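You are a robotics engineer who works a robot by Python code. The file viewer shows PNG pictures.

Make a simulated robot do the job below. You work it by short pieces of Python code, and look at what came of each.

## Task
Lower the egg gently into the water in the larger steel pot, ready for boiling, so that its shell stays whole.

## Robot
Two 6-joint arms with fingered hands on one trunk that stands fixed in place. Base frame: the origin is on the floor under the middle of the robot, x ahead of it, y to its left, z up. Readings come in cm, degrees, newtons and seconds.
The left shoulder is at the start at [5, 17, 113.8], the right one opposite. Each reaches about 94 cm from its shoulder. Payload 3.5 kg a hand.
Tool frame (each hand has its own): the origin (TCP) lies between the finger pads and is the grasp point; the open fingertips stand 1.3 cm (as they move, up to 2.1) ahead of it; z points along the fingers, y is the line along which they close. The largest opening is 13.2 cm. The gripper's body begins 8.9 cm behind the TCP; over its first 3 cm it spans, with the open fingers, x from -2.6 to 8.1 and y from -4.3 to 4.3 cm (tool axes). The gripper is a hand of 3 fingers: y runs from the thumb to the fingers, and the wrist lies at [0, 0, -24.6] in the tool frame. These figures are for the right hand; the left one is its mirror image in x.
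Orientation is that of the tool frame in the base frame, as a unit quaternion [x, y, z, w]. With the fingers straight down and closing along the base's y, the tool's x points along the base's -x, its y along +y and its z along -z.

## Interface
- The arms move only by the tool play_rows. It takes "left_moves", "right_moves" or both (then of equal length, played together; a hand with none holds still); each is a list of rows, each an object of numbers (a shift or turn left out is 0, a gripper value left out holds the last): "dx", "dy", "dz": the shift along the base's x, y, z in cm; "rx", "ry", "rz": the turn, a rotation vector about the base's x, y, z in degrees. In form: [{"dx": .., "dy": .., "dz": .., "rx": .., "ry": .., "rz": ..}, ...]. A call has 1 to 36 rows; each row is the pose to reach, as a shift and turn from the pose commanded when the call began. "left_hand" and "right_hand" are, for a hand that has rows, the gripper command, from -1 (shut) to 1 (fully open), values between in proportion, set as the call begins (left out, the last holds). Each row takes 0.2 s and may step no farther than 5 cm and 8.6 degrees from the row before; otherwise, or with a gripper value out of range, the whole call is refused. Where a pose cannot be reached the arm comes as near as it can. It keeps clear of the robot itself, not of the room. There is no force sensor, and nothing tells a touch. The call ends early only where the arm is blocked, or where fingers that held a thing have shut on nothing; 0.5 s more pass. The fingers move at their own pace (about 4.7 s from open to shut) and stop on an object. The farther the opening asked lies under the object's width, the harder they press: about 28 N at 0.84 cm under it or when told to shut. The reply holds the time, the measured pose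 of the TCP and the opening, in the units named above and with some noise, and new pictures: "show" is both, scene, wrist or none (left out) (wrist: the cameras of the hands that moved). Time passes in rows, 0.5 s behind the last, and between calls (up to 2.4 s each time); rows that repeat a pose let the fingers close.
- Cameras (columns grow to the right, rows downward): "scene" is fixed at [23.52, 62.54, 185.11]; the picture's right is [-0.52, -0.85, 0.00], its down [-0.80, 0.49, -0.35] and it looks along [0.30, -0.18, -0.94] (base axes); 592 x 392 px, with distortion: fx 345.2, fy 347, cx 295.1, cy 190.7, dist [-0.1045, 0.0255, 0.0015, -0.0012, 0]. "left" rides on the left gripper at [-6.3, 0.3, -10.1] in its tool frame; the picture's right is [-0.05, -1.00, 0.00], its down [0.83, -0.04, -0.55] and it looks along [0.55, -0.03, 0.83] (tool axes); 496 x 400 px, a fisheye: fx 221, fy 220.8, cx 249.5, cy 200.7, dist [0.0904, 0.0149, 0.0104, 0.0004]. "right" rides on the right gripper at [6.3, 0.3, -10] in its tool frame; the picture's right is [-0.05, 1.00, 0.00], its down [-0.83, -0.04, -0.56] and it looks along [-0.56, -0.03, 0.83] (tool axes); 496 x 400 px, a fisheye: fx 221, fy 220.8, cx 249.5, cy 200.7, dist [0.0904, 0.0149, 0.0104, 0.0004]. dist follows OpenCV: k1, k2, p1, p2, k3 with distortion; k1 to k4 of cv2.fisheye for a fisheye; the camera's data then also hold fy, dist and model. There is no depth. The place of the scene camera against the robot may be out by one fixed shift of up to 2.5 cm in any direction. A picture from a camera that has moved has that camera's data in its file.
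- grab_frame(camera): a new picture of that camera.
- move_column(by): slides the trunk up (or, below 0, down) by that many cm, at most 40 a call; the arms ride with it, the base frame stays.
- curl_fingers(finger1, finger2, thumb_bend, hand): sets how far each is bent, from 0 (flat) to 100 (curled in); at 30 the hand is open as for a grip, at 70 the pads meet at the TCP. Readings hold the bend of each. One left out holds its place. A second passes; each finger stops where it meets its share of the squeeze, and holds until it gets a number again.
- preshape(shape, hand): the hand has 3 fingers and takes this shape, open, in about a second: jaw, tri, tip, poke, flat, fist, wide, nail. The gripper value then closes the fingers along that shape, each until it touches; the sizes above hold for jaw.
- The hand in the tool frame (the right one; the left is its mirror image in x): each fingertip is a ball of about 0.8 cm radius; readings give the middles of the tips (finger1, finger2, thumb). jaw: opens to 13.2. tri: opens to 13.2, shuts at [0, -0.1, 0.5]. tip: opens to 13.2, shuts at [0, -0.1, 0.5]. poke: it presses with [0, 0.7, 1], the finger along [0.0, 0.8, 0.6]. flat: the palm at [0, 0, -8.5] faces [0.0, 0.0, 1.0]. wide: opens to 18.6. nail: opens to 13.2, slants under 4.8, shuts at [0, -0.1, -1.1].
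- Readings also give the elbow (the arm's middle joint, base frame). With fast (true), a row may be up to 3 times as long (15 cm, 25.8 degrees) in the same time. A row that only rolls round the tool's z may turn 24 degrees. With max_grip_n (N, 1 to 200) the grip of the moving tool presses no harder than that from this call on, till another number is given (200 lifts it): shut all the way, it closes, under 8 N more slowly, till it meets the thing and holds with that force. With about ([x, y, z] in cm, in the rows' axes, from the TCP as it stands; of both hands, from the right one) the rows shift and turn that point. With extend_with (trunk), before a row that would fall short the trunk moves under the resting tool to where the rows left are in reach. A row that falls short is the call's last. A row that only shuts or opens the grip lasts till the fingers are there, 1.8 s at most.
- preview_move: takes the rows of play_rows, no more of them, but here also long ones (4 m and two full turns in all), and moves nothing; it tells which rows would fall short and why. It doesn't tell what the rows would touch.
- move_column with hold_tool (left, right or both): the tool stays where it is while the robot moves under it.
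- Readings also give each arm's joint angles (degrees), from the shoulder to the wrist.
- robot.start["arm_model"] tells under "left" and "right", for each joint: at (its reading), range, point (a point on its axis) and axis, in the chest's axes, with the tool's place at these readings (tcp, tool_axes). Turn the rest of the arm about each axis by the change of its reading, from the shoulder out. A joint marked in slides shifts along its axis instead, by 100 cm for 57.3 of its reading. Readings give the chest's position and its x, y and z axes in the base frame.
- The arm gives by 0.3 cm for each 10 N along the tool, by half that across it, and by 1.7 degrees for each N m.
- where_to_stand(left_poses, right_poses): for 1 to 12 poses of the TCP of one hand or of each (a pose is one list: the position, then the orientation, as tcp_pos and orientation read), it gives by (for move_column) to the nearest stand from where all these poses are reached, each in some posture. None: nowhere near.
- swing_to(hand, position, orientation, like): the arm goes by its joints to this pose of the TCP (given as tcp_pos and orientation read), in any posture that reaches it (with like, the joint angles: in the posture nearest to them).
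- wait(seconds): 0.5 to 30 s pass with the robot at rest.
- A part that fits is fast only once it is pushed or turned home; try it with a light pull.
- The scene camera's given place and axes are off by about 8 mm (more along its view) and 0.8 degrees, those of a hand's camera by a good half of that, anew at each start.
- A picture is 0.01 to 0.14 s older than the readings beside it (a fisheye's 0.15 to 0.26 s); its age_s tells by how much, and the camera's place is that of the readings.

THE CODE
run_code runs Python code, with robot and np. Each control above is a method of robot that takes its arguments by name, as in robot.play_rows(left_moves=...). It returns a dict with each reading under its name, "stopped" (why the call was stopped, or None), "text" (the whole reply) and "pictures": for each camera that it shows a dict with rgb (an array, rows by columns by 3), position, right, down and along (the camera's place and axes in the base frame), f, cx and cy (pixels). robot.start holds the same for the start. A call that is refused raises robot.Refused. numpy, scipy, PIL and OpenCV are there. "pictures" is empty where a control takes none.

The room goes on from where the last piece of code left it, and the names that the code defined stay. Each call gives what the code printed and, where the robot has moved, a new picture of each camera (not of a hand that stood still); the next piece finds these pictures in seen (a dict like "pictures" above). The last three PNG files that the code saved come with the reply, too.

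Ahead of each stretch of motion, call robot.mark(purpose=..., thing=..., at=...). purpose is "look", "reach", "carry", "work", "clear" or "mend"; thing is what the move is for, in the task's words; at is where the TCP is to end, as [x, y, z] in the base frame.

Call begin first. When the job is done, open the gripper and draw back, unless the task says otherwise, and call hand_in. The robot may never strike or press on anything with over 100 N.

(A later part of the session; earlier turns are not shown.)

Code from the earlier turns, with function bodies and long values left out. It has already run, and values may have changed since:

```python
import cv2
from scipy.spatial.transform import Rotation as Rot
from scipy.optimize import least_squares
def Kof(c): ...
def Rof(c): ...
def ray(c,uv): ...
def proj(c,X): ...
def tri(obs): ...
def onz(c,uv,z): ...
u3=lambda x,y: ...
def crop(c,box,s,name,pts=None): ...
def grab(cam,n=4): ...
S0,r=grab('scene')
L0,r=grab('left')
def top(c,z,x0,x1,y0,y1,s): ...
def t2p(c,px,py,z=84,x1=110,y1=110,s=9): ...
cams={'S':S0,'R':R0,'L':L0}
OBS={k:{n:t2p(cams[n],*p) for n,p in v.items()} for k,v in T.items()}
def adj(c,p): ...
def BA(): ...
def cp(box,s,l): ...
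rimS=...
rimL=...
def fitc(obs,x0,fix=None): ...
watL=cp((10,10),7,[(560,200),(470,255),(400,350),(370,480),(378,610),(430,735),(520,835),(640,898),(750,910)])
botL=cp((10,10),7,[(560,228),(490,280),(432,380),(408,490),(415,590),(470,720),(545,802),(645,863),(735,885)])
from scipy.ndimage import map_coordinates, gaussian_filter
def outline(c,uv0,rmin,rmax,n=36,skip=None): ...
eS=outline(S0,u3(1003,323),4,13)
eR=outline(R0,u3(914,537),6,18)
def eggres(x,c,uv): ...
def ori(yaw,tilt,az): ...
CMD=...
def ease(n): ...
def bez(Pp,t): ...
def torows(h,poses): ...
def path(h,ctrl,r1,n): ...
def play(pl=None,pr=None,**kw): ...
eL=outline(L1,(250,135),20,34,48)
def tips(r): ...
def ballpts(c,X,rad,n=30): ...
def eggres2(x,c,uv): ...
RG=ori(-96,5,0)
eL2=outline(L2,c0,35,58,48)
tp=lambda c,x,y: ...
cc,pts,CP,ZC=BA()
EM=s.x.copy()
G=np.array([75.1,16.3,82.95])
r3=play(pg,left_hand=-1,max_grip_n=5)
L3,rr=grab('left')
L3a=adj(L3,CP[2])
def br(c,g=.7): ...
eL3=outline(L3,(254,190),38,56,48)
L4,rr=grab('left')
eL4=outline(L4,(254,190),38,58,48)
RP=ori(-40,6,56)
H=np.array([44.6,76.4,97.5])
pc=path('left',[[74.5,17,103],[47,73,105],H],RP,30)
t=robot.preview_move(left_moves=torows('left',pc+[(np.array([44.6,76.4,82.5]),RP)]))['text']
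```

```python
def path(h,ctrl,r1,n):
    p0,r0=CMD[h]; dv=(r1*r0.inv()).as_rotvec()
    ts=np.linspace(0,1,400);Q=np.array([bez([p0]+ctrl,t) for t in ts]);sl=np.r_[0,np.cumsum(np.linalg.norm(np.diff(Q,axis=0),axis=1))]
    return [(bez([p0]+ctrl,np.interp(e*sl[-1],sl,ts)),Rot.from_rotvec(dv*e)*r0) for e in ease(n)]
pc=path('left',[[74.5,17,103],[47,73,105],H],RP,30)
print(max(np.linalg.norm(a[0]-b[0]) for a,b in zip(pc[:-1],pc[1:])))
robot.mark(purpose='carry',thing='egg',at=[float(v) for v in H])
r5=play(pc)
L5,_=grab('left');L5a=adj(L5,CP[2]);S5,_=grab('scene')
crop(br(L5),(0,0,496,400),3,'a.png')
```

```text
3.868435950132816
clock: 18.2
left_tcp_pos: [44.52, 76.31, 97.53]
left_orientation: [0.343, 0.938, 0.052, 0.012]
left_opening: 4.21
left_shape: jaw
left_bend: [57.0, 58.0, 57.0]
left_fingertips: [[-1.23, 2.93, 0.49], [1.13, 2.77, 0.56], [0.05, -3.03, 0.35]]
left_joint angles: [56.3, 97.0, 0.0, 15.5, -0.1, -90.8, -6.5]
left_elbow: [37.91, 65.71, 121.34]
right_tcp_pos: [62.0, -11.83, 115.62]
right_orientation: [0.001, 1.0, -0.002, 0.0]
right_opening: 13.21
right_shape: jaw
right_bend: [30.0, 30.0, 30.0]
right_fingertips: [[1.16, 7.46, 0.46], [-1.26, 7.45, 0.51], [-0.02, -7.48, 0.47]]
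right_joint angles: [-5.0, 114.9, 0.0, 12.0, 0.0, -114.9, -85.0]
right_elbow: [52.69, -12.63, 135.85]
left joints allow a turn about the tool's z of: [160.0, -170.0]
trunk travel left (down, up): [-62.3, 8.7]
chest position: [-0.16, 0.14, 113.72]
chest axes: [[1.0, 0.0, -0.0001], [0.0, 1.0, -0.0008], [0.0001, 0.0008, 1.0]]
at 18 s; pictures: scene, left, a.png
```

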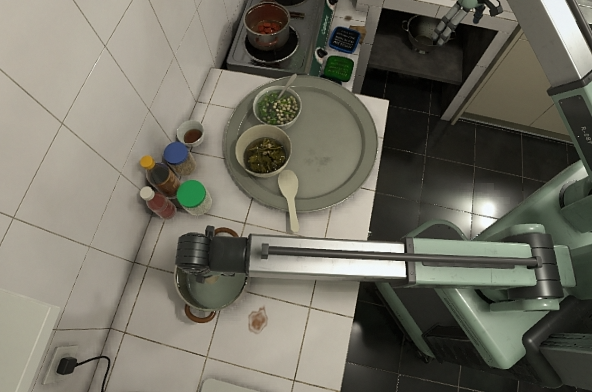

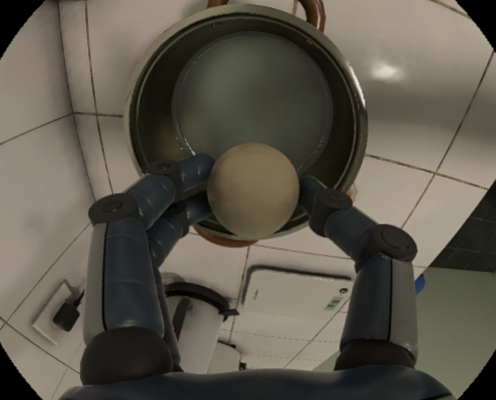

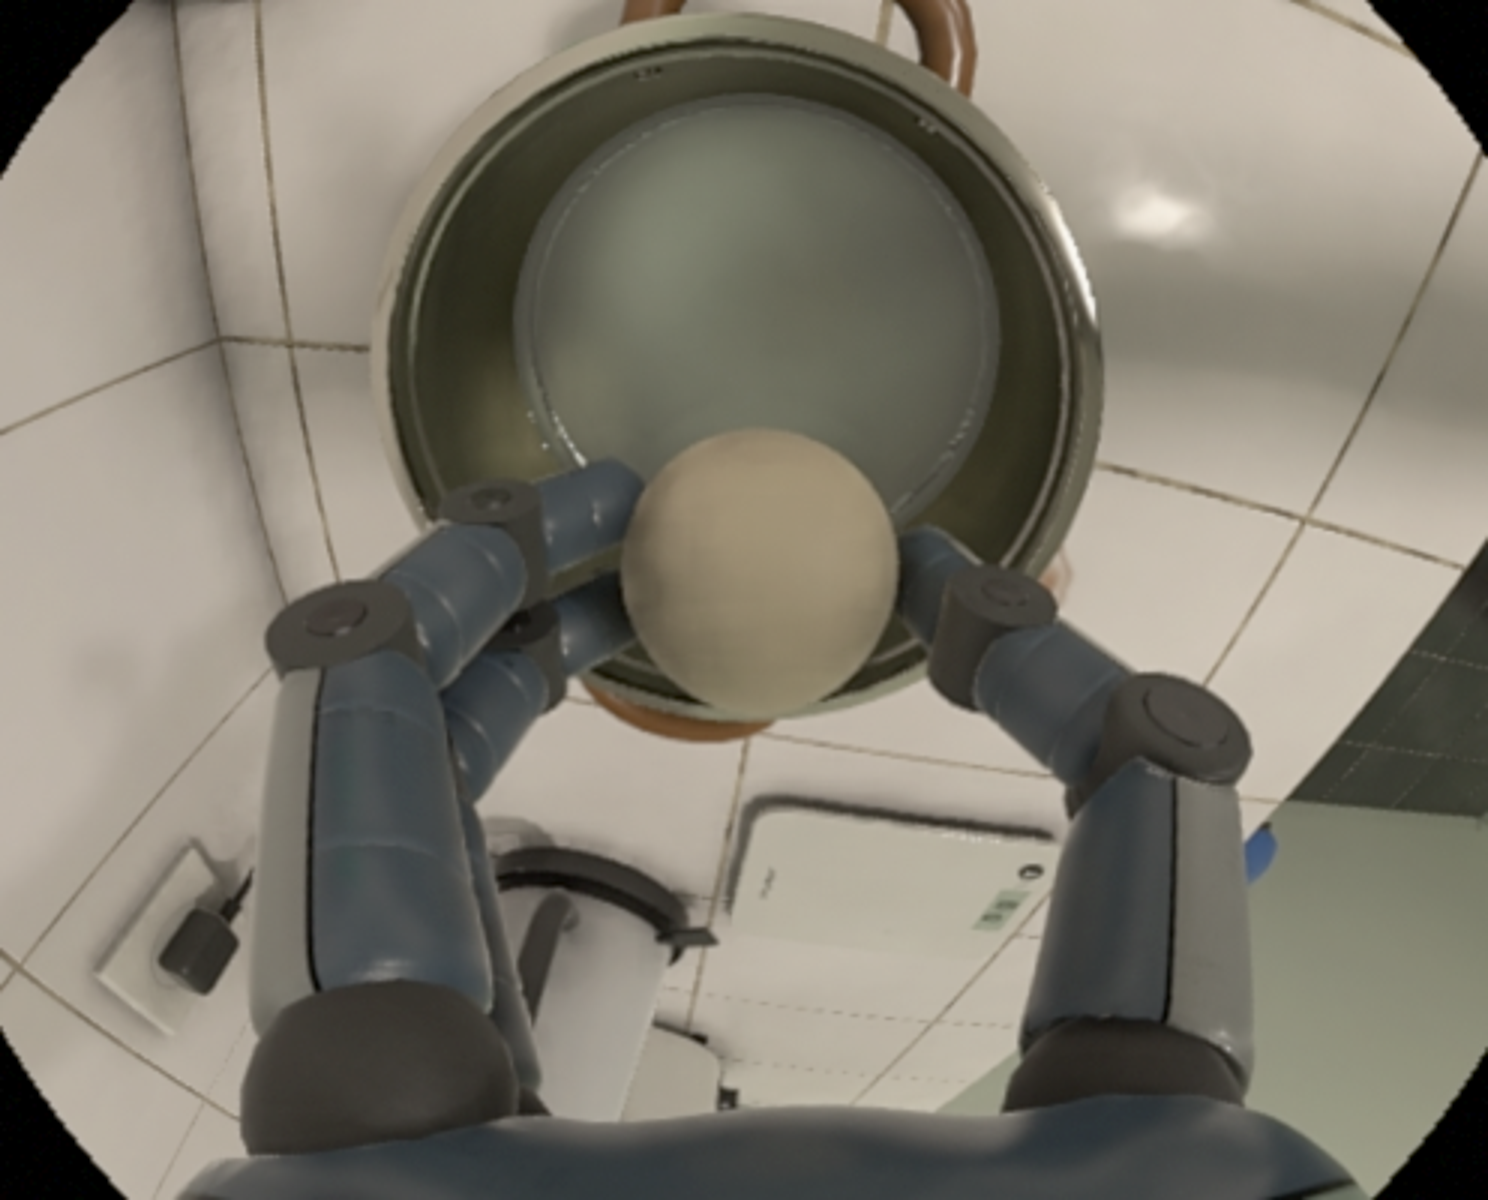

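```python
cams.update(L5=L5)
OBS['b'].update(L5=u3(1305,520));OBS['e'].update(L5=u3(748,735));OBS['eb'].update(L5=u3(1465,568))
OBS['f']=dict(L5=u3(288,343),S=t2p(S0,43,587),L=t2p(L0,62,571))
cc,pts,CP,ZC=BA()
U=lambda l:np.array([u3(*p) for p in l])
rim5=U([(735,13),(600,36),(490,100),(410,195),(372,330),(378,440),(410,525),(640,706),(830,709),(900,689),(1050,560),(1095,450),(1101,330),(1060,205),(985,108),(860,35)])
wat5=U([(750,93),(650,112),(570,170),(525,250),(514,330),(528,410),(560,465),(930,510),(980,430),(1000,335),(980,235),(925,155),(845,108)])
bot5=U([(660,117),(585,180),(550,225),(531,320),(552,420),(580,460),(905,505),(968,420),(985,330),(957,225),(850,122)])
rim,e=fitc([(cc['S'],rimS),(cc['L'],rimL),(cc['L5'],rim5)],[45,75,95,10]);print('rim',rim,e)
print('water',fitc([(cc['L'],watL),(cc['L5'],wat5)],[45,75,85,9]))
print('fillet',fitc([(cc['L'],botL),(cc['L5'],bot5)],[45,75,85,9]))
def eggsurf(x):
    ax=np.array([np.cos(x[5])*np.cos(x[7]),np.sin(x[5])*np.cos(x[7]),np.sin(x[7])]);a=np.cross(ax,[0,0,1]);a/=np.linalg.norm(a);b=np.cross(ax,a)
    return np.array([x[:3]+ax*x[4]*t+x[3]*(1-x[6]*t)*np.sqrt(1-t*t)*(np.cos(p)*a+np.sin(p)*b) for t in np.linspace(-1,1,41) for p in np.linspace(0,6.283,41)])
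print('egg bottom on tray',eggsurf(EM)[:,2].min(),'TCP then',r3['left_tcp_pos'])
```

```text
cam [[-0.07  0.44 -0.1   0.36  0.78 -0.43]
 [ 0.05 -0.1   0.12  0.23  0.18  0.42]
 [ 0.02  0.36 -0.03  0.14 -0.14  0.38]] z 79.8014351277051 +- 0.2739037412135329 rms 10.683323500769436
rim [45.48 77.48 91.54 10.04] 0.1475385934788682
water (array([45.48, 77.5 , 82.91,  9.35]), np.float64(0.07257255056454172))
fillet (array([45.55, 77.59, 81.27,  9.21]), np.float64(0.09955615460072646))
egg bottom on tray 80.30951848005935 TCP then [75.09, 16.29, 82.94]
at 18 s; pictures: none, as the robot has not moved
```

```python
OBS['f']=dict(L5=u3(288,343),S=t2p(S0,161,463),L=u3(78,71))
cc,pts,CP,ZC=BA();print(pts['egg'],pts['stain'],np.linalg.norm(pts['b']-pts['f']),np.linalg.norm(pts['a']-pts['d']))
rim,e=fitc([(cc['S'],rimS),(cc['L'],rimL),(cc['L5'],rim5)],[45,75,95,10]);print('rim',rim,e)
print('water',fitc([(cc['L'],watL),(cc['L5'],wat5)],[45,75,85,9]))
print('fillet',fitc([(cc['L'],botL),(cc['L5'],bot5)],[45,75,85,9]))
s=least_squares(lambda x:np.r_[eggres2(x,cc['S'],eS+x[8:10])+x[12],eggres2(x,cc['R'],eR+x[10:12])+x[13],2*eggres2(x,cc['L1'],eL),3*eggres2(x,cc['L2'],eL2),.05*x[8:12],x[12:14]],EM,loss='soft_l1',f_scale=.1)
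print(s.x,eggsurf(s.x)[:,2].min())
```

```text
cam [[ 0.42  0.69 -0.44  0.27  1.1  -0.32]
 [ 0.08 -0.05  0.11  0.26  0.12  0.53]
 [-0.16  0.35  0.04  0.16 -0.25  0.43]] z 79.68902882491021 +- 0.26583313980012535 rms 0.5621107415802027
[75.09 16.61 82.79] [60.91 30.55 80.92] 51.62905207958327 40.05397955284156
rim [45.41 77.7  91.33 10.11] 0.12471519103339673
water (array([45.43, 77.72, 82.56,  9.48]), np.float64(0.08099688611073469))
fillet (array([45.49, 77.82, 80.87,  9.34]), np.float64(0.10344085912707421))
[75.18 16.98 82.6   2.36  3.11  1.39  0.17 -0.49 -0.3   0.87  0.23 -0.57
  0.11  0.  ] 80.21134190879698
at 18 s; pictures: none, as the robot has not moved
```

```python
D=np.array([44.8,76.8,83.1])
robot.mark(purpose='carry',thing='egg',at=[float(v) for v in D])
n=22;t=np.arange(1,n+1)/n;e=1-(1-t)**3*(1+3*t)
pd=[(H+(D-H)*np.array([min(1,2*k),min(1,2*k),k]),RP) for k in e[:-1]];pd[-1]=(D,RP)
r6=play(pd)
L6,_=grab('left')
for c in (L4,L5,L6):
    print(cv2.fitEllipse(outline(c,(254,190),38,58,96).astype(np.float32)))
eL5=outline(L5,(254,190),38,58,48)
crop(br(L6),(120,100,390,280),5,'a.png',eL5)
```

```text
clock: 22.7
left_tcp_pos: [44.58, 76.75, 83.21]
left_orientation: [0.343, 0.938, 0.052, 0.012]
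left_opening: 4.21
left_shape: jaw
left_bend: [57.0, 58.0, 57.0]
left_fingertips: [[-1.23, 2.93, 0.49], [1.13, 2.77, 0.56], [0.05, -3.03, 0.35]]
left_joint angles: [56.3, 85.1, 0.0, 15.6, -0.1, -78.9, -6.5]
left_elbow: [37.67, 66.11, 108.41]
right_tcp_pos: [62.0, -11.83, 115.62]
right_orientation: [0.001, 1.0, -0.002, 0.0]
right_opening: 13.21
right_shape: jaw
right_bend: [30.0, 30.0, 30.0]
right_fingertips: [[1.16, 7.46, 0.46], [-1.26, 7.45, 0.51], [-0.02, -7.48, 0.47]]
right_joint angles: [-5.0, 114.9, 0.0, 12.0, 0.0, -114.9, -85.0]
right_elbow: [52.69, -12.63, 135.85]
left joints allow a turn about the tool's z of: [160.0, -170.0]
trunk travel left (down, up): [-62.3, 8.7]
chest position: [-0.16, 0.14, 113.72]
chest axes: [[1.0, 0.0, -0.0001], [0.0, 1.0, -0.0008], [0.0001, 0.0008, 1.0]]
((253.1042022705078, 189.86996459960938), (90.91415405273438, 95.14390563964844), 1.256577730178833)
((252.49293518066406, 190.7357177734375), (91.00738525390625, 98.5483627319336), 4.9856181144714355)
((253.32452392578125, 190.6143341064453), (93.11450958251953, 93.88516998291016), 176.57411193847656)
at 23 s; pictures: scene, left, a.png
```

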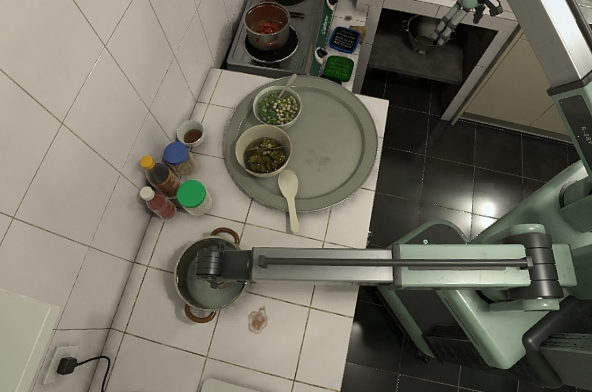

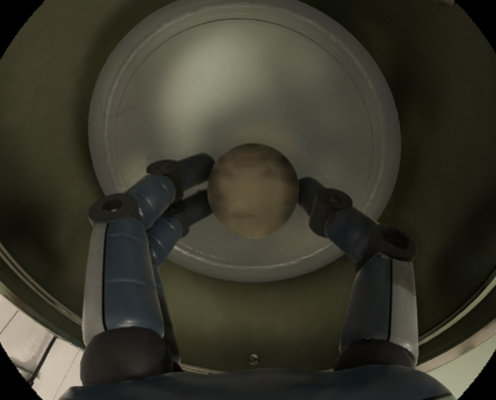

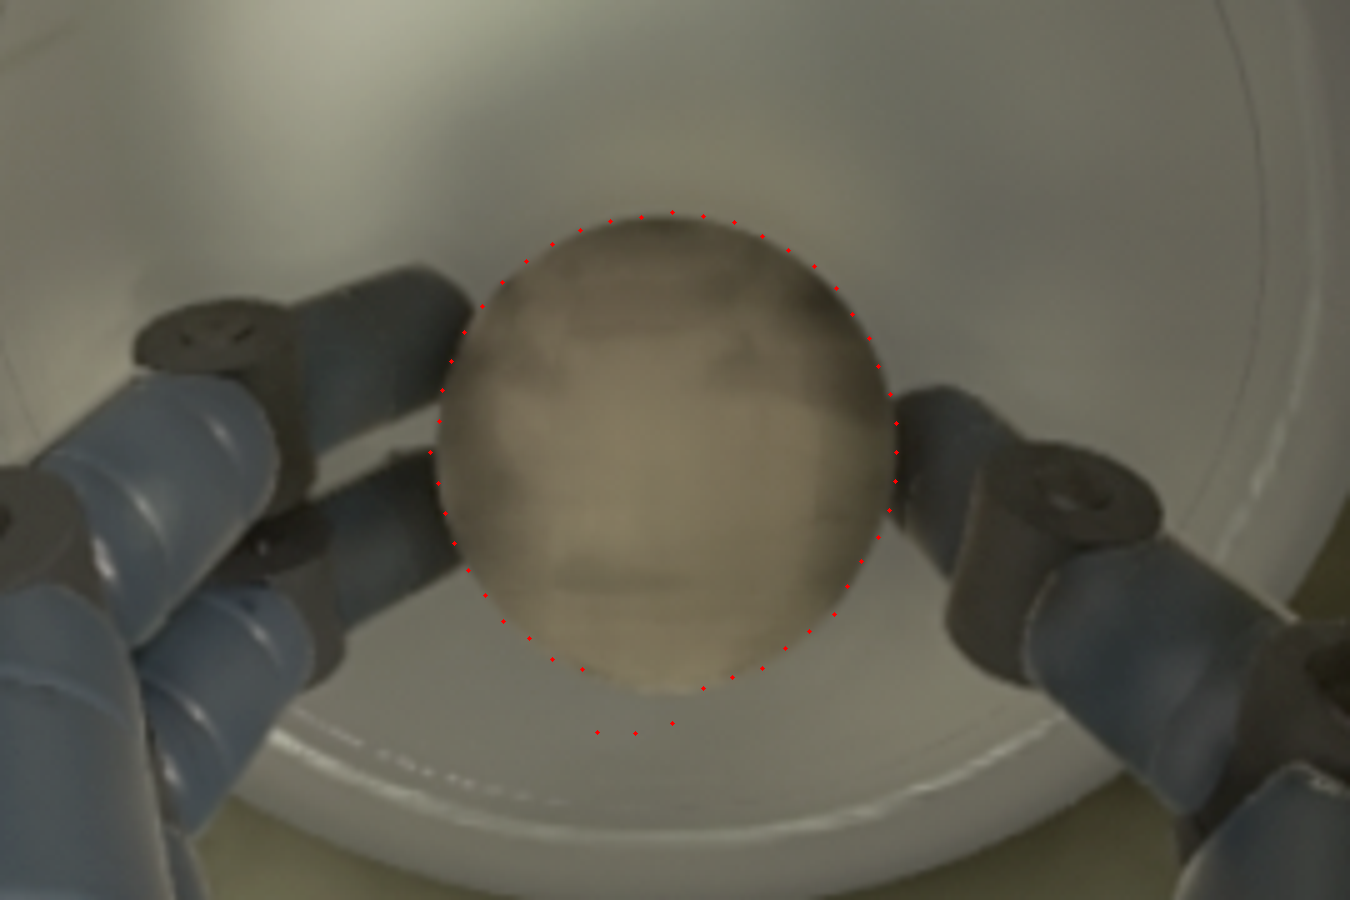

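```python
def enh(c,lo,hi):
    d=dict(c);d['rgb']=np.clip((c['rgb'].astype(float)-lo)/(hi-lo)*255,0,255).astype(np.uint8);return d
crop(enh(L6,30,110),(80,0,410,290),4,'a.png')
crop(enh(L5,50,130),(165,22,340,180),8,'b.png')
```

```text
at 23 s; pictures: a.png, b.png
```

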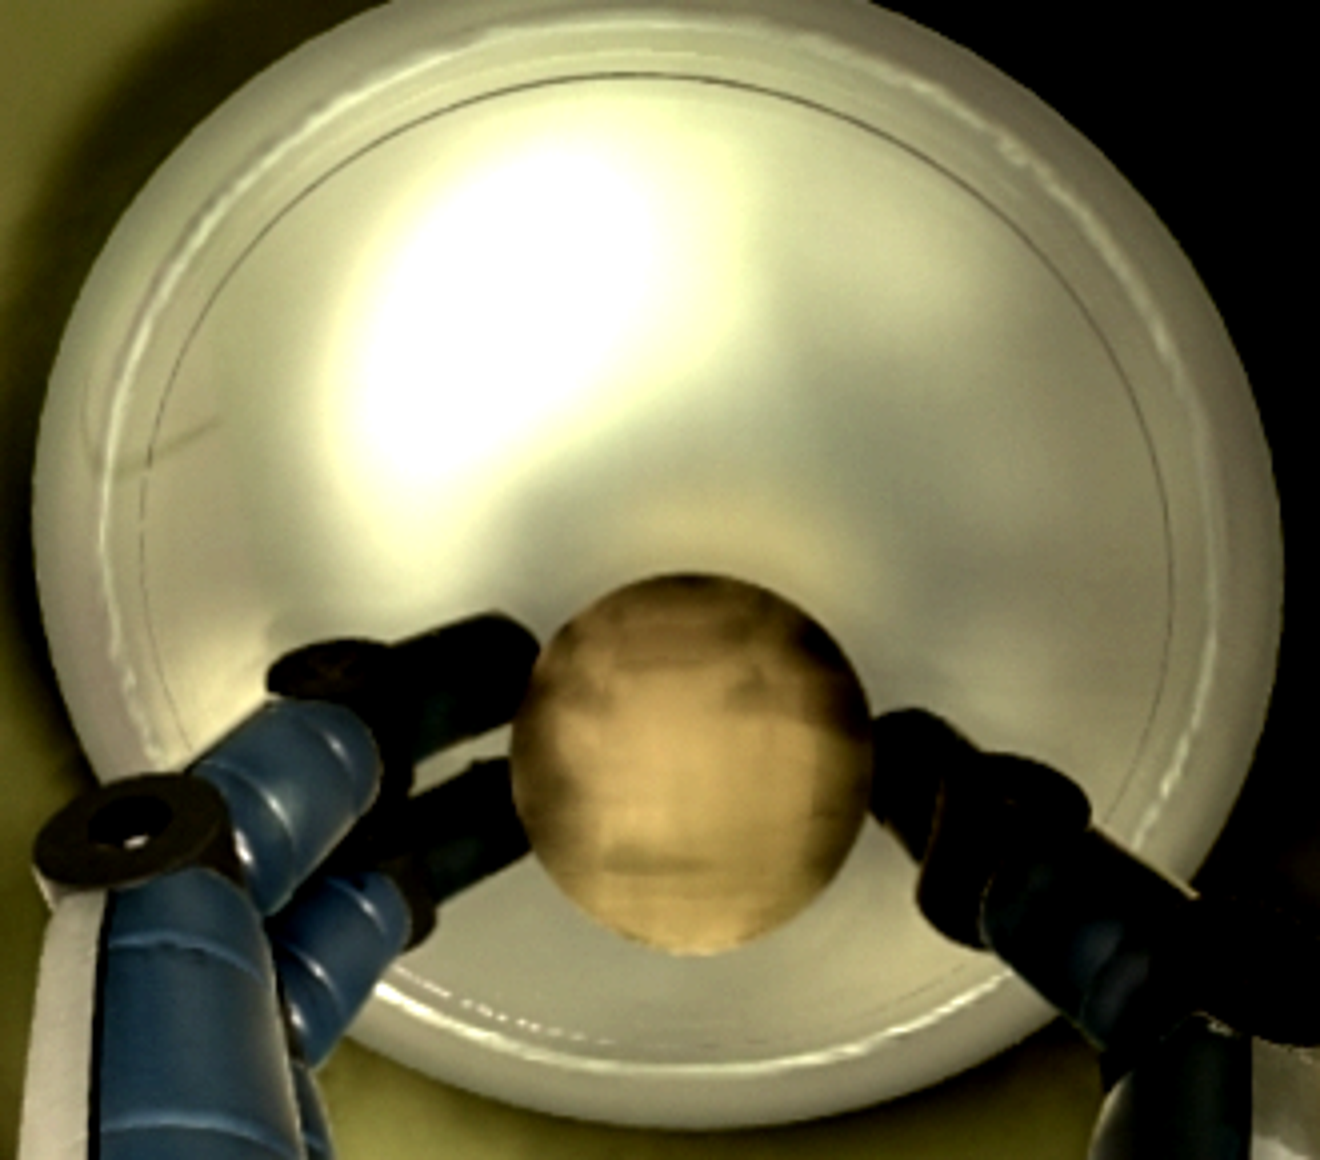

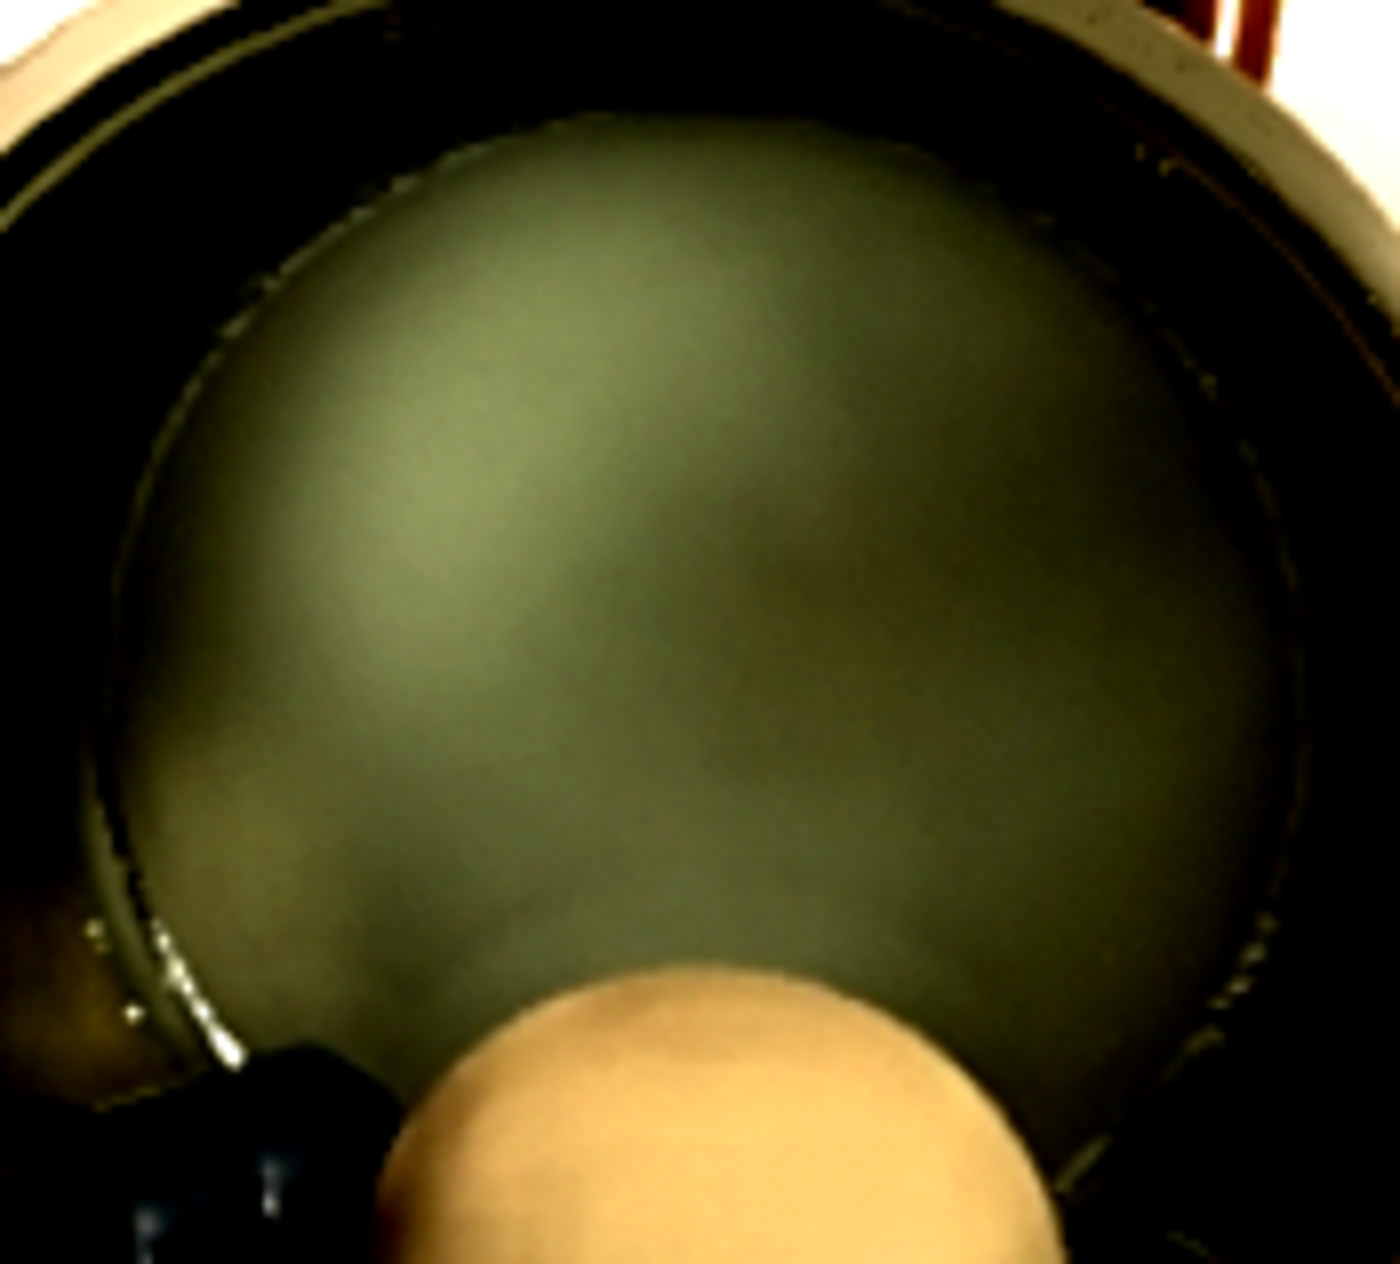

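```python
L6a=adj(L6,CP[2])
wat6=cp((80,0),4,[(385,2),(250,90),(130,225),(60,380),(33,520),(50,660),(98,780),(350,1040),(520,1112),(700,1131),(880,1106),(1050,1030),(1200,880),(1268,720),(1282,560),(1245,380),(1150,205),(1020,78),(880,2)])
fil6=cp((80,0),4,[(640,20),(450,48),(300,135),(185,260),(120,410),(103,540),(128,690),(390,995),(540,1056),(700,1072),(860,1046),(1000,978),(1165,795),(1210,640),(1205,490),(1160,340),(1085,220),(920,85)])
flo6=cp((80,0),4,[(620,75),(480,97),(350,160),(240,262),(175,370),(143,520),(160,690),(470,1002),(570,1035),(900,998),(1130,785),(1168,650),(1164,520),(1110,350),(1000,215),(870,125),(750,85)])
w,e=fitc([(cc['L'],watL),(cc['L5'],wat5),(L6a,wat6)],[45,75,85,9]);print('water',w,e)
print('water56',fitc([(cc['L5'],wat5),(L6a,wat6)],[45,75,85,9]))
print('fillet',fitc([(cc['L'],botL),(cc['L5'],bot5),(L6a,fil6)],[45,75,85,9]))
w6,e=fitc([(L6a,wat6)],[45,75,85,9],{2:w[2]});print(w6,e)
print('fillet6',fitc([(L6a,fil6)],[45,75,82,9],{0:w6[0],1:w6[1]}))
print('floor6',fitc([(L6a,flo6)],[45,75,82,9],{0:w6[0],1:w6[1]}))
```

```text
water [45.37 77.72 82.59  9.45] 0.09020999733192045
water56 (array([45.33, 77.77, 82.5 ,  9.53]), np.float64(0.09187437110944677))
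fillet (array([45.42, 77.8 , 81.14,  9.2 ]), np.float64(0.11954392875221743))
[45.29 77.72 82.59  9.44] 0.06329401588096742
fillet6 (array([45.29, 77.72, 81.28,  9.08]), np.float64(0.08152886470106328))
floor6 (array([45.29, 77.72, 81.03,  8.49]), np.float64(0.07613148150654382))
at 23 s; pictures: none, as the robot has not moved
```

```python
D2=D+[0,0,-.3]
robot.mark(purpose='carry',thing='egg',at=[float(v) for v in D2])
r7=play(path('left',[D2],RP,3))
L7,_=grab('left');L7a=adj(L7,CP[2])
def anag(a,b,box,s,name):
    d=dict(a);ga=enh(a,10,110)['rgb'][...,2];gb=enh(b,10,110)['rgb'][...,2];d['rgb']=np.dstack([ga,gb,gb]);crop(d,box,s,name)
anag(L6,L7,(80,0,410,290),4,'a.png')
print(L6['position'],L7['position'])
```

```text
clock: 23.5
left_tcp_pos: [44.59, 76.62, 82.95]
left_orientation: [0.343, 0.938, 0.052, 0.012]
left_opening: 4.2
left_shape: jaw
left_bend: [57.0, 58.0, 57.0]
left_fingertips: [[-1.23, 2.93, 0.49], [1.17, 2.88, 0.56], [0.05, -3.03, 0.35]]
left_joint angles: [56.4, 84.9, 0.0, 15.6, -0.1, -78.7, -6.5]
left_elbow: [37.35, 66.14, 108.48]
right_tcp_pos: [61.99, -11.85, 115.62]
right_orientation: [0.001, 1.0, -0.001, 0.0]
right_opening: 13.21
right_shape: jaw
right_bend: [30.0, 30.0, 30.0]
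right_fingertips: [[1.16, 7.46, 0.46], [-1.26, 7.45, 0.51], [-0.02, -7.48, 0.47]]
right_joint angles: [-5.0, 114.9, 0.0, 12.0, 0.0, -114.9, -85.0]
right_elbow: [52.69, -12.63, 135.85]
left joints allow a turn about the tool's z of: [160.0, -170.0]
trunk travel left (down, up): [-62.3, 8.7]
chest position: [-0.16, 0.12, 113.72]
chest axes: [[1.0, 0.0, 0.0], [0.0, 1.0, -0.0006], [0.0, 0.0006, 1.0]]
[49.18 71.95 93.14] [49.12 72.04 92.78]
at 24 s; pictures: scene, a.png
```

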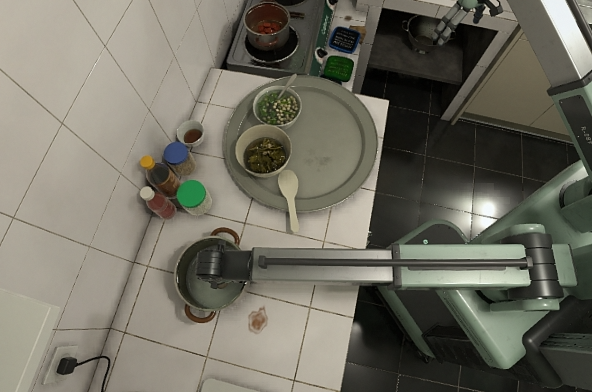

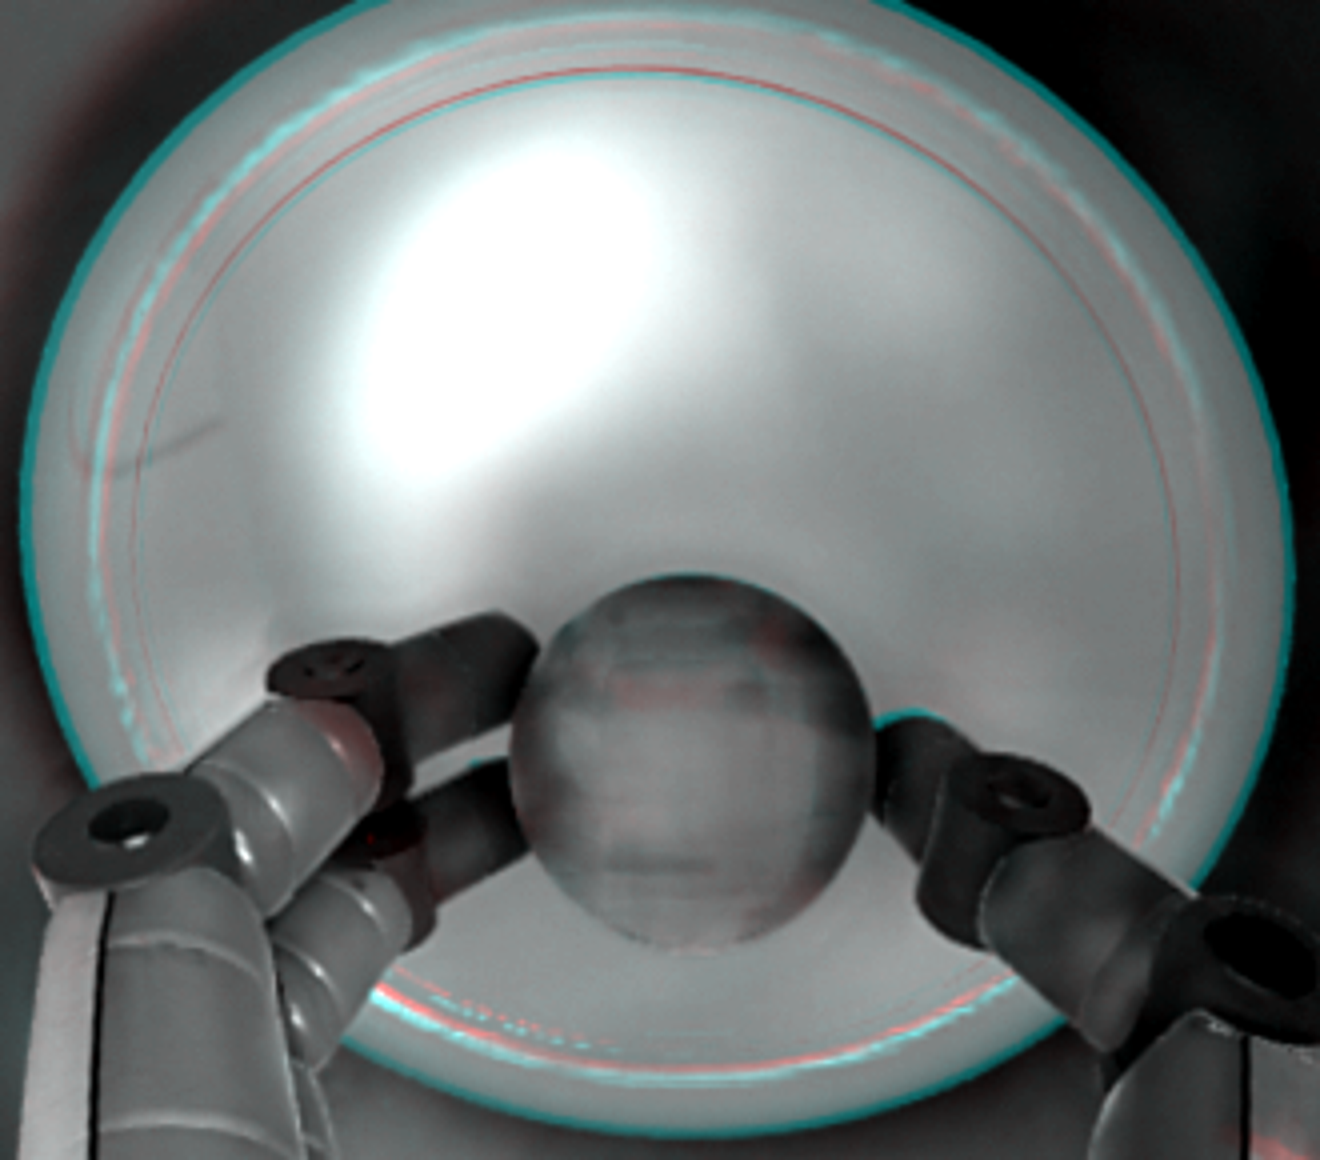

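```python
def edge(c,t,ch):
    g=c['rgb'].astype(float)@np.array(ch);rs=np.arange(41,53,.02)
    p=np.mean([map_coordinates(g,[190+rs*np.sin(a),253+rs*np.cos(a)],order=3) for a in np.radians(t+np.linspace(-8,8,17))],0)
    d=np.abs(np.gradient(p));i=d.argmax();m=(abs(rs-rs[i])<1.5);return (rs[m]*d[m]**2).sum()/(d[m]**2).sum()
for t in range(30,360,30):
    ch=(1,0,-1) if t in(60,90) else (0,.5,.5)
    print(t,np.array([edge(c,t,ch) for c in (L3,L4,L6,L7)]))
crop(enh(L6,10,110),(150,130,360,250),6,'a.png');crop(enh(L7,10,110),(150,130,360,250),6,'b.png')
```

```text
30 [45.41 45.61 45.16 45.16]
60 [46.53 46.66 46.51 46.56]
90 [47.1  47.91 48.06 48.11]
120 [46.6  47.11 46.39 46.55]
150 [45.66 46.29 45.72 45.96]
180 [45.59 43.52 46.55 45.2 ]
210 [46.52 46.77 47.13 47.2 ]
240 [47.52 47.49 47.13 47.05]
270 [43.13 47.21 47.14 46.77]
300 [47.09 46.97 46.79 46.5 ]
330 [46.81 46.41 46.19 46.19]
at 24 s; pictures: a.png, b.png
```

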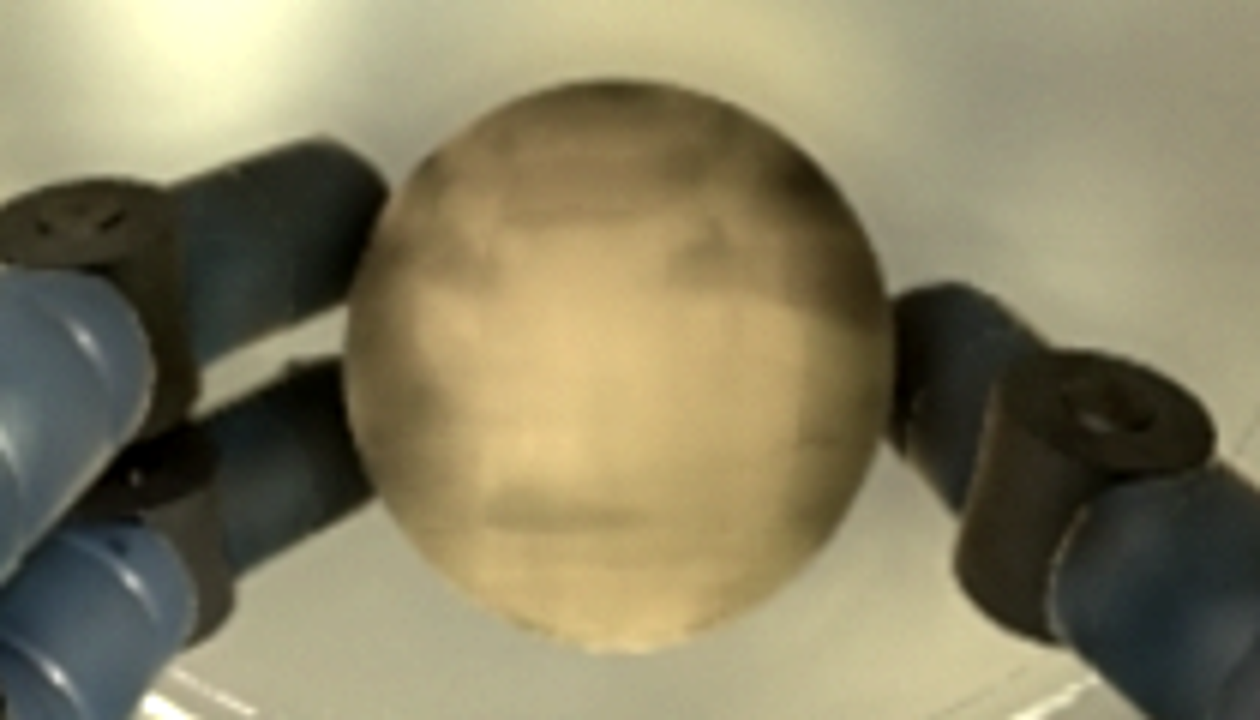

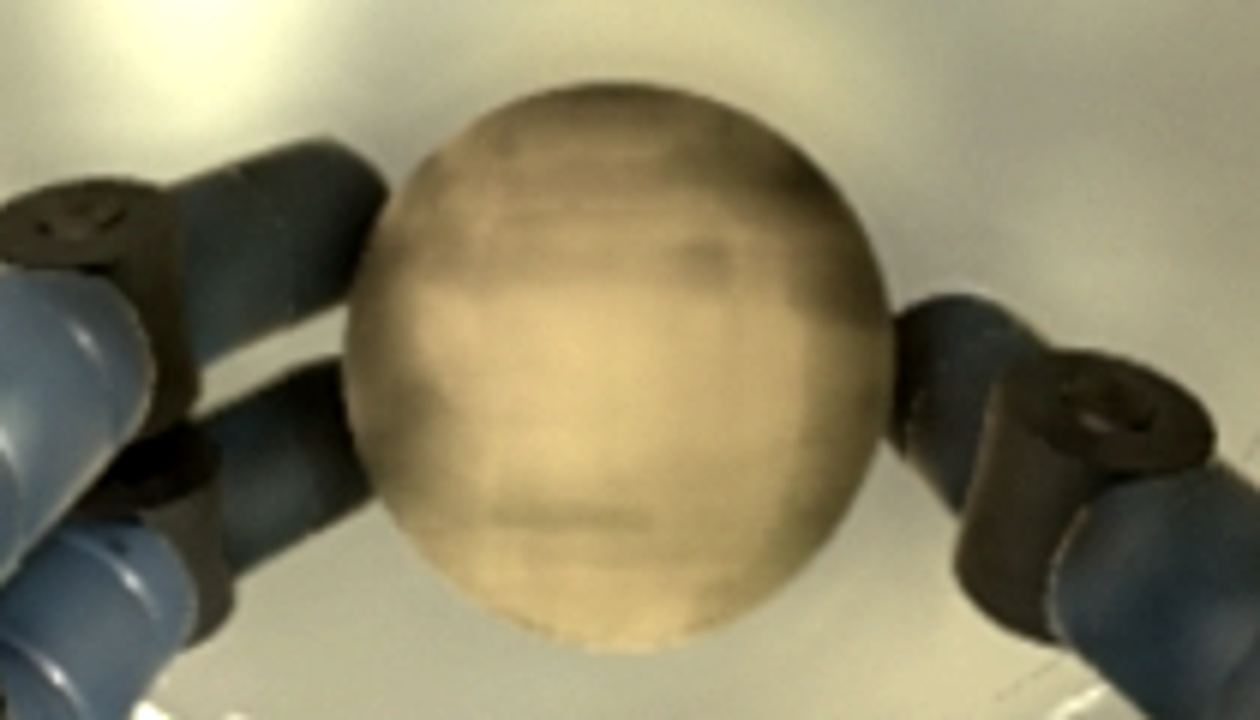

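```python
D3=D2+[0,0,-.25]
robot.mark(purpose='carry',thing='egg',at=[float(v) for v in D3])
r8=play(path('left',[D3],RP,3))
L8,_=grab('left')
anag(L7,L8,(80,0,410,290),4,'a.png');crop(enh(L8,10,110),(150,130,360,250),6,'b.png')
print(L7['position'],L8['position'])
for t in range(30,360,30):
    ch=(1,0,-1) if t in(60,90) else (0,.5,.5)
    print(t,np.array([edge(c,t,ch) for c in (L6,L7,L8)]))
```

```text
clock: 24.4
left_tcp_pos: [44.61, 76.75, 82.79]
left_orientation: [0.343, 0.938, 0.052, 0.012]
left_opening: 4.2
left_shape: jaw
left_bend: [57.0, 58.0, 57.0]
left_fingertips: [[-1.23, 2.93, 0.49], [1.17, 2.88, 0.56], [0.05, -3.03, 0.35]]
left_joint angles: [56.3, 84.7, 0.0, 15.6, -0.1, -78.5, -6.5]
left_elbow: [37.56, 66.3, 108.45]
right_tcp_pos: [61.98, -11.87, 115.62]
right_orientation: [0.001, 1.0, -0.001, 0.001]
right_opening: 13.21
right_shape: jaw
right_bend: [30.0, 30.0, 30.0]
right_fingertips: [[1.16, 7.46, 0.46], [-1.26, 7.45, 0.51], [-0.02, -7.48, 0.47]]
right_joint angles: [-5.0, 114.9, 0.0, 12.0, 0.0, -114.9, -85.0]
right_elbow: [52.69, -12.63, 135.85]
left joints allow a turn about the tool's z of: [160.0, -170.0]
trunk travel left (down, up): [-62.3, 8.7]
chest position: [-0.18, 0.11, 113.72]
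chest axes: [[1.0, 0.0, 0.0001], [0.0, 1.0, -0.0005], [-0.0001, 0.0005, 1.0]]
[49.12 72.04 92.78] [49.22 71.91 92.62]
30 [45.16 45.16 45.23]
60 [46.51 46.56 46.89]
90 [48.06 48.11 49.35]
120 [46.39 46.55 48.11]
150 [45.72 45.96 47.69]
180 [46.55 45.2  46.27]
210 [47.13 47.2  47.63]
240 [47.13 47.05 46.98]
270 [47.14 46.77 46.09]
300 [46.79 46.5  45.78]
330 [46.19 46.19 45.62]
at 24 s; pictures: scene, a.png, b.png
```

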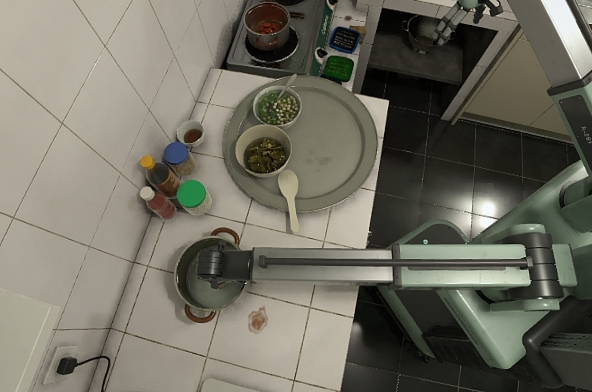

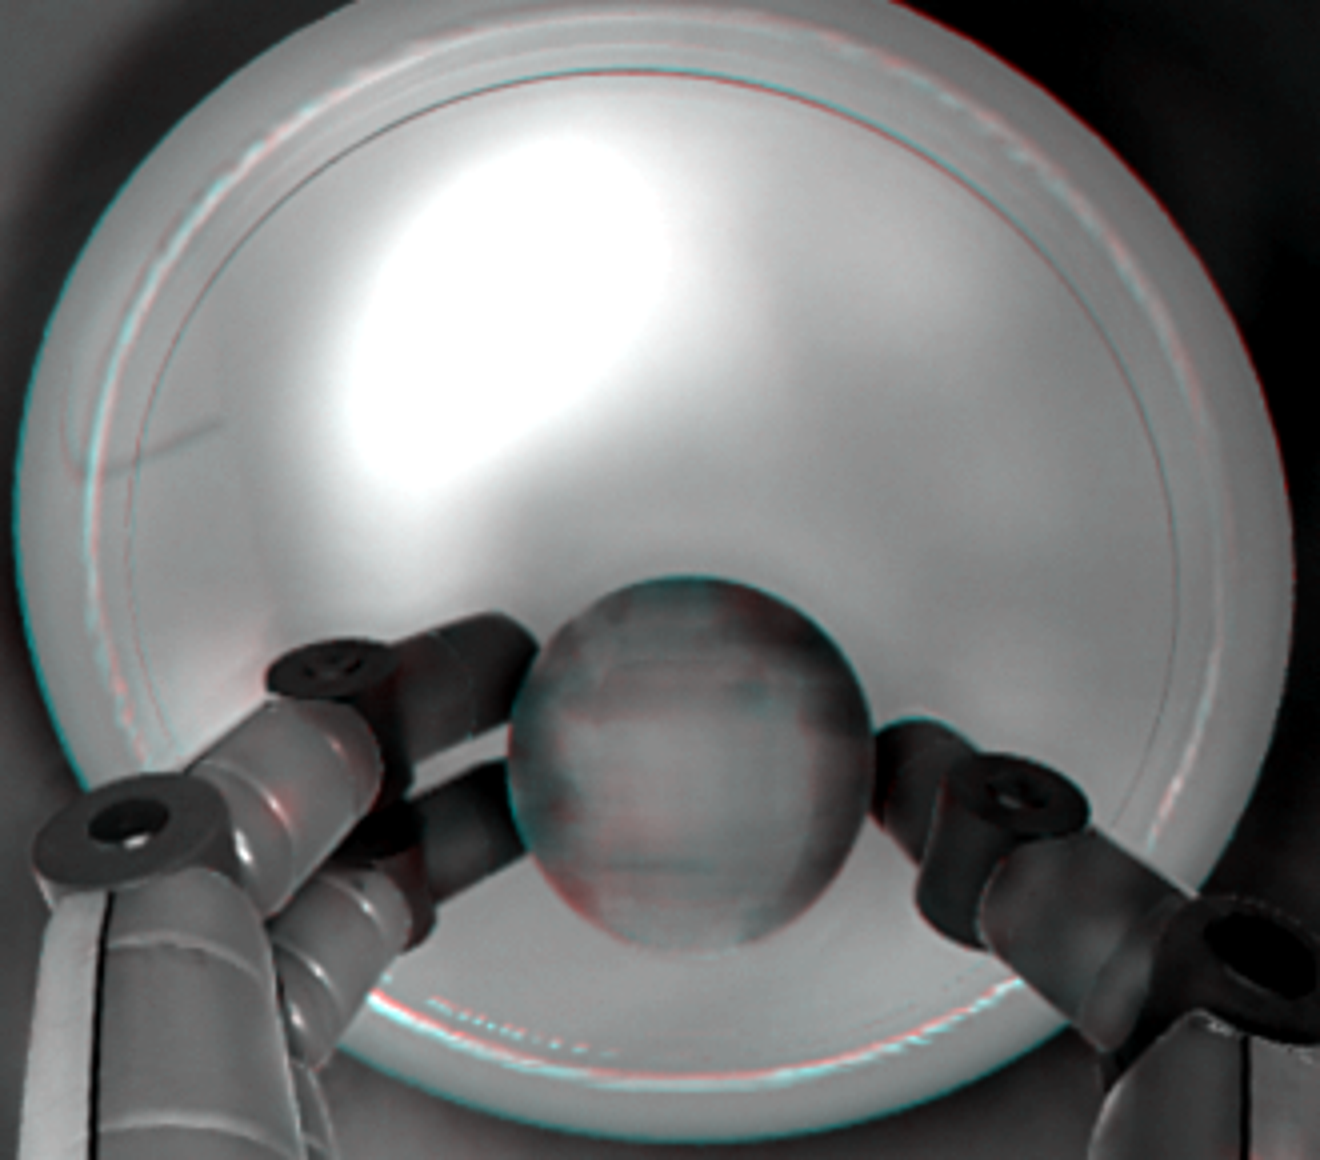

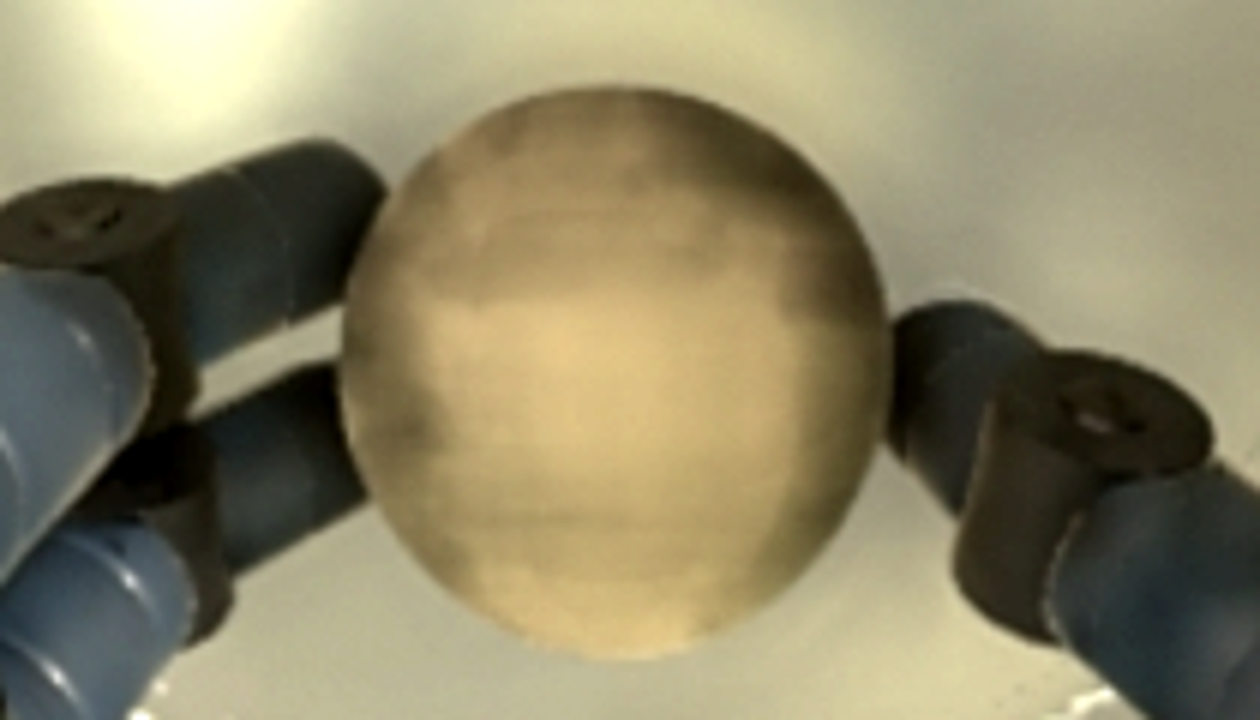

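```python
robot.mark(purpose='clear',thing='egg',at=[float(v) for v in D3])
r9=play([(D3,RP)],left_hand=0.03)
L9,_=grab('left');crop(enh(L9,5,130),(0,0,496,400),2,'a.png')
```

```text
clock: 25.5
left_tcp_pos: [44.61, 76.64, 82.65]
left_orientation: [0.342, 0.938, 0.051, 0.011]
left_opening: 6.73
left_shape: jaw
left_bend: [50.0, 50.0, 49.0]
left_fingertips: [[-1.15, 4.25, 0.55], [1.19, 4.21, 0.54], [0.01, -4.31, 0.41]]
left_joint angles: [56.3, 84.6, 0.0, 15.6, -0.1, -78.4, -6.4]
left_elbow: [37.74, 66.14, 108.28]
right_tcp_pos: [61.99, -11.84, 115.63]
right_orientation: [0.001, 1.0, -0.002, 0.001]
right_opening: 13.21
right_shape: jaw
right_bend: [30.0, 30.0, 30.0]
right_fingertips: [[1.16, 7.46, 0.46], [-1.26, 7.45, 0.51], [-0.02, -7.48, 0.47]]
right_joint angles: [-5.0, 114.9, 0.0, 12.0, 0.0, -114.9, -85.0]
right_elbow: [52.69, -12.63, 135.85]
left joints allow a turn about the tool's z of: [160.0, -170.0]
trunk travel left (down, up): [-62.3, 8.7]
chest position: [-0.16, 0.13, 113.72]
chest axes: [[1.0, 0.0, -0.0001], [0.0, 1.0, -0.0007], [0.0001, 0.0007, 1.0]]
at 25 s; pictures: scene, left, a.png
```

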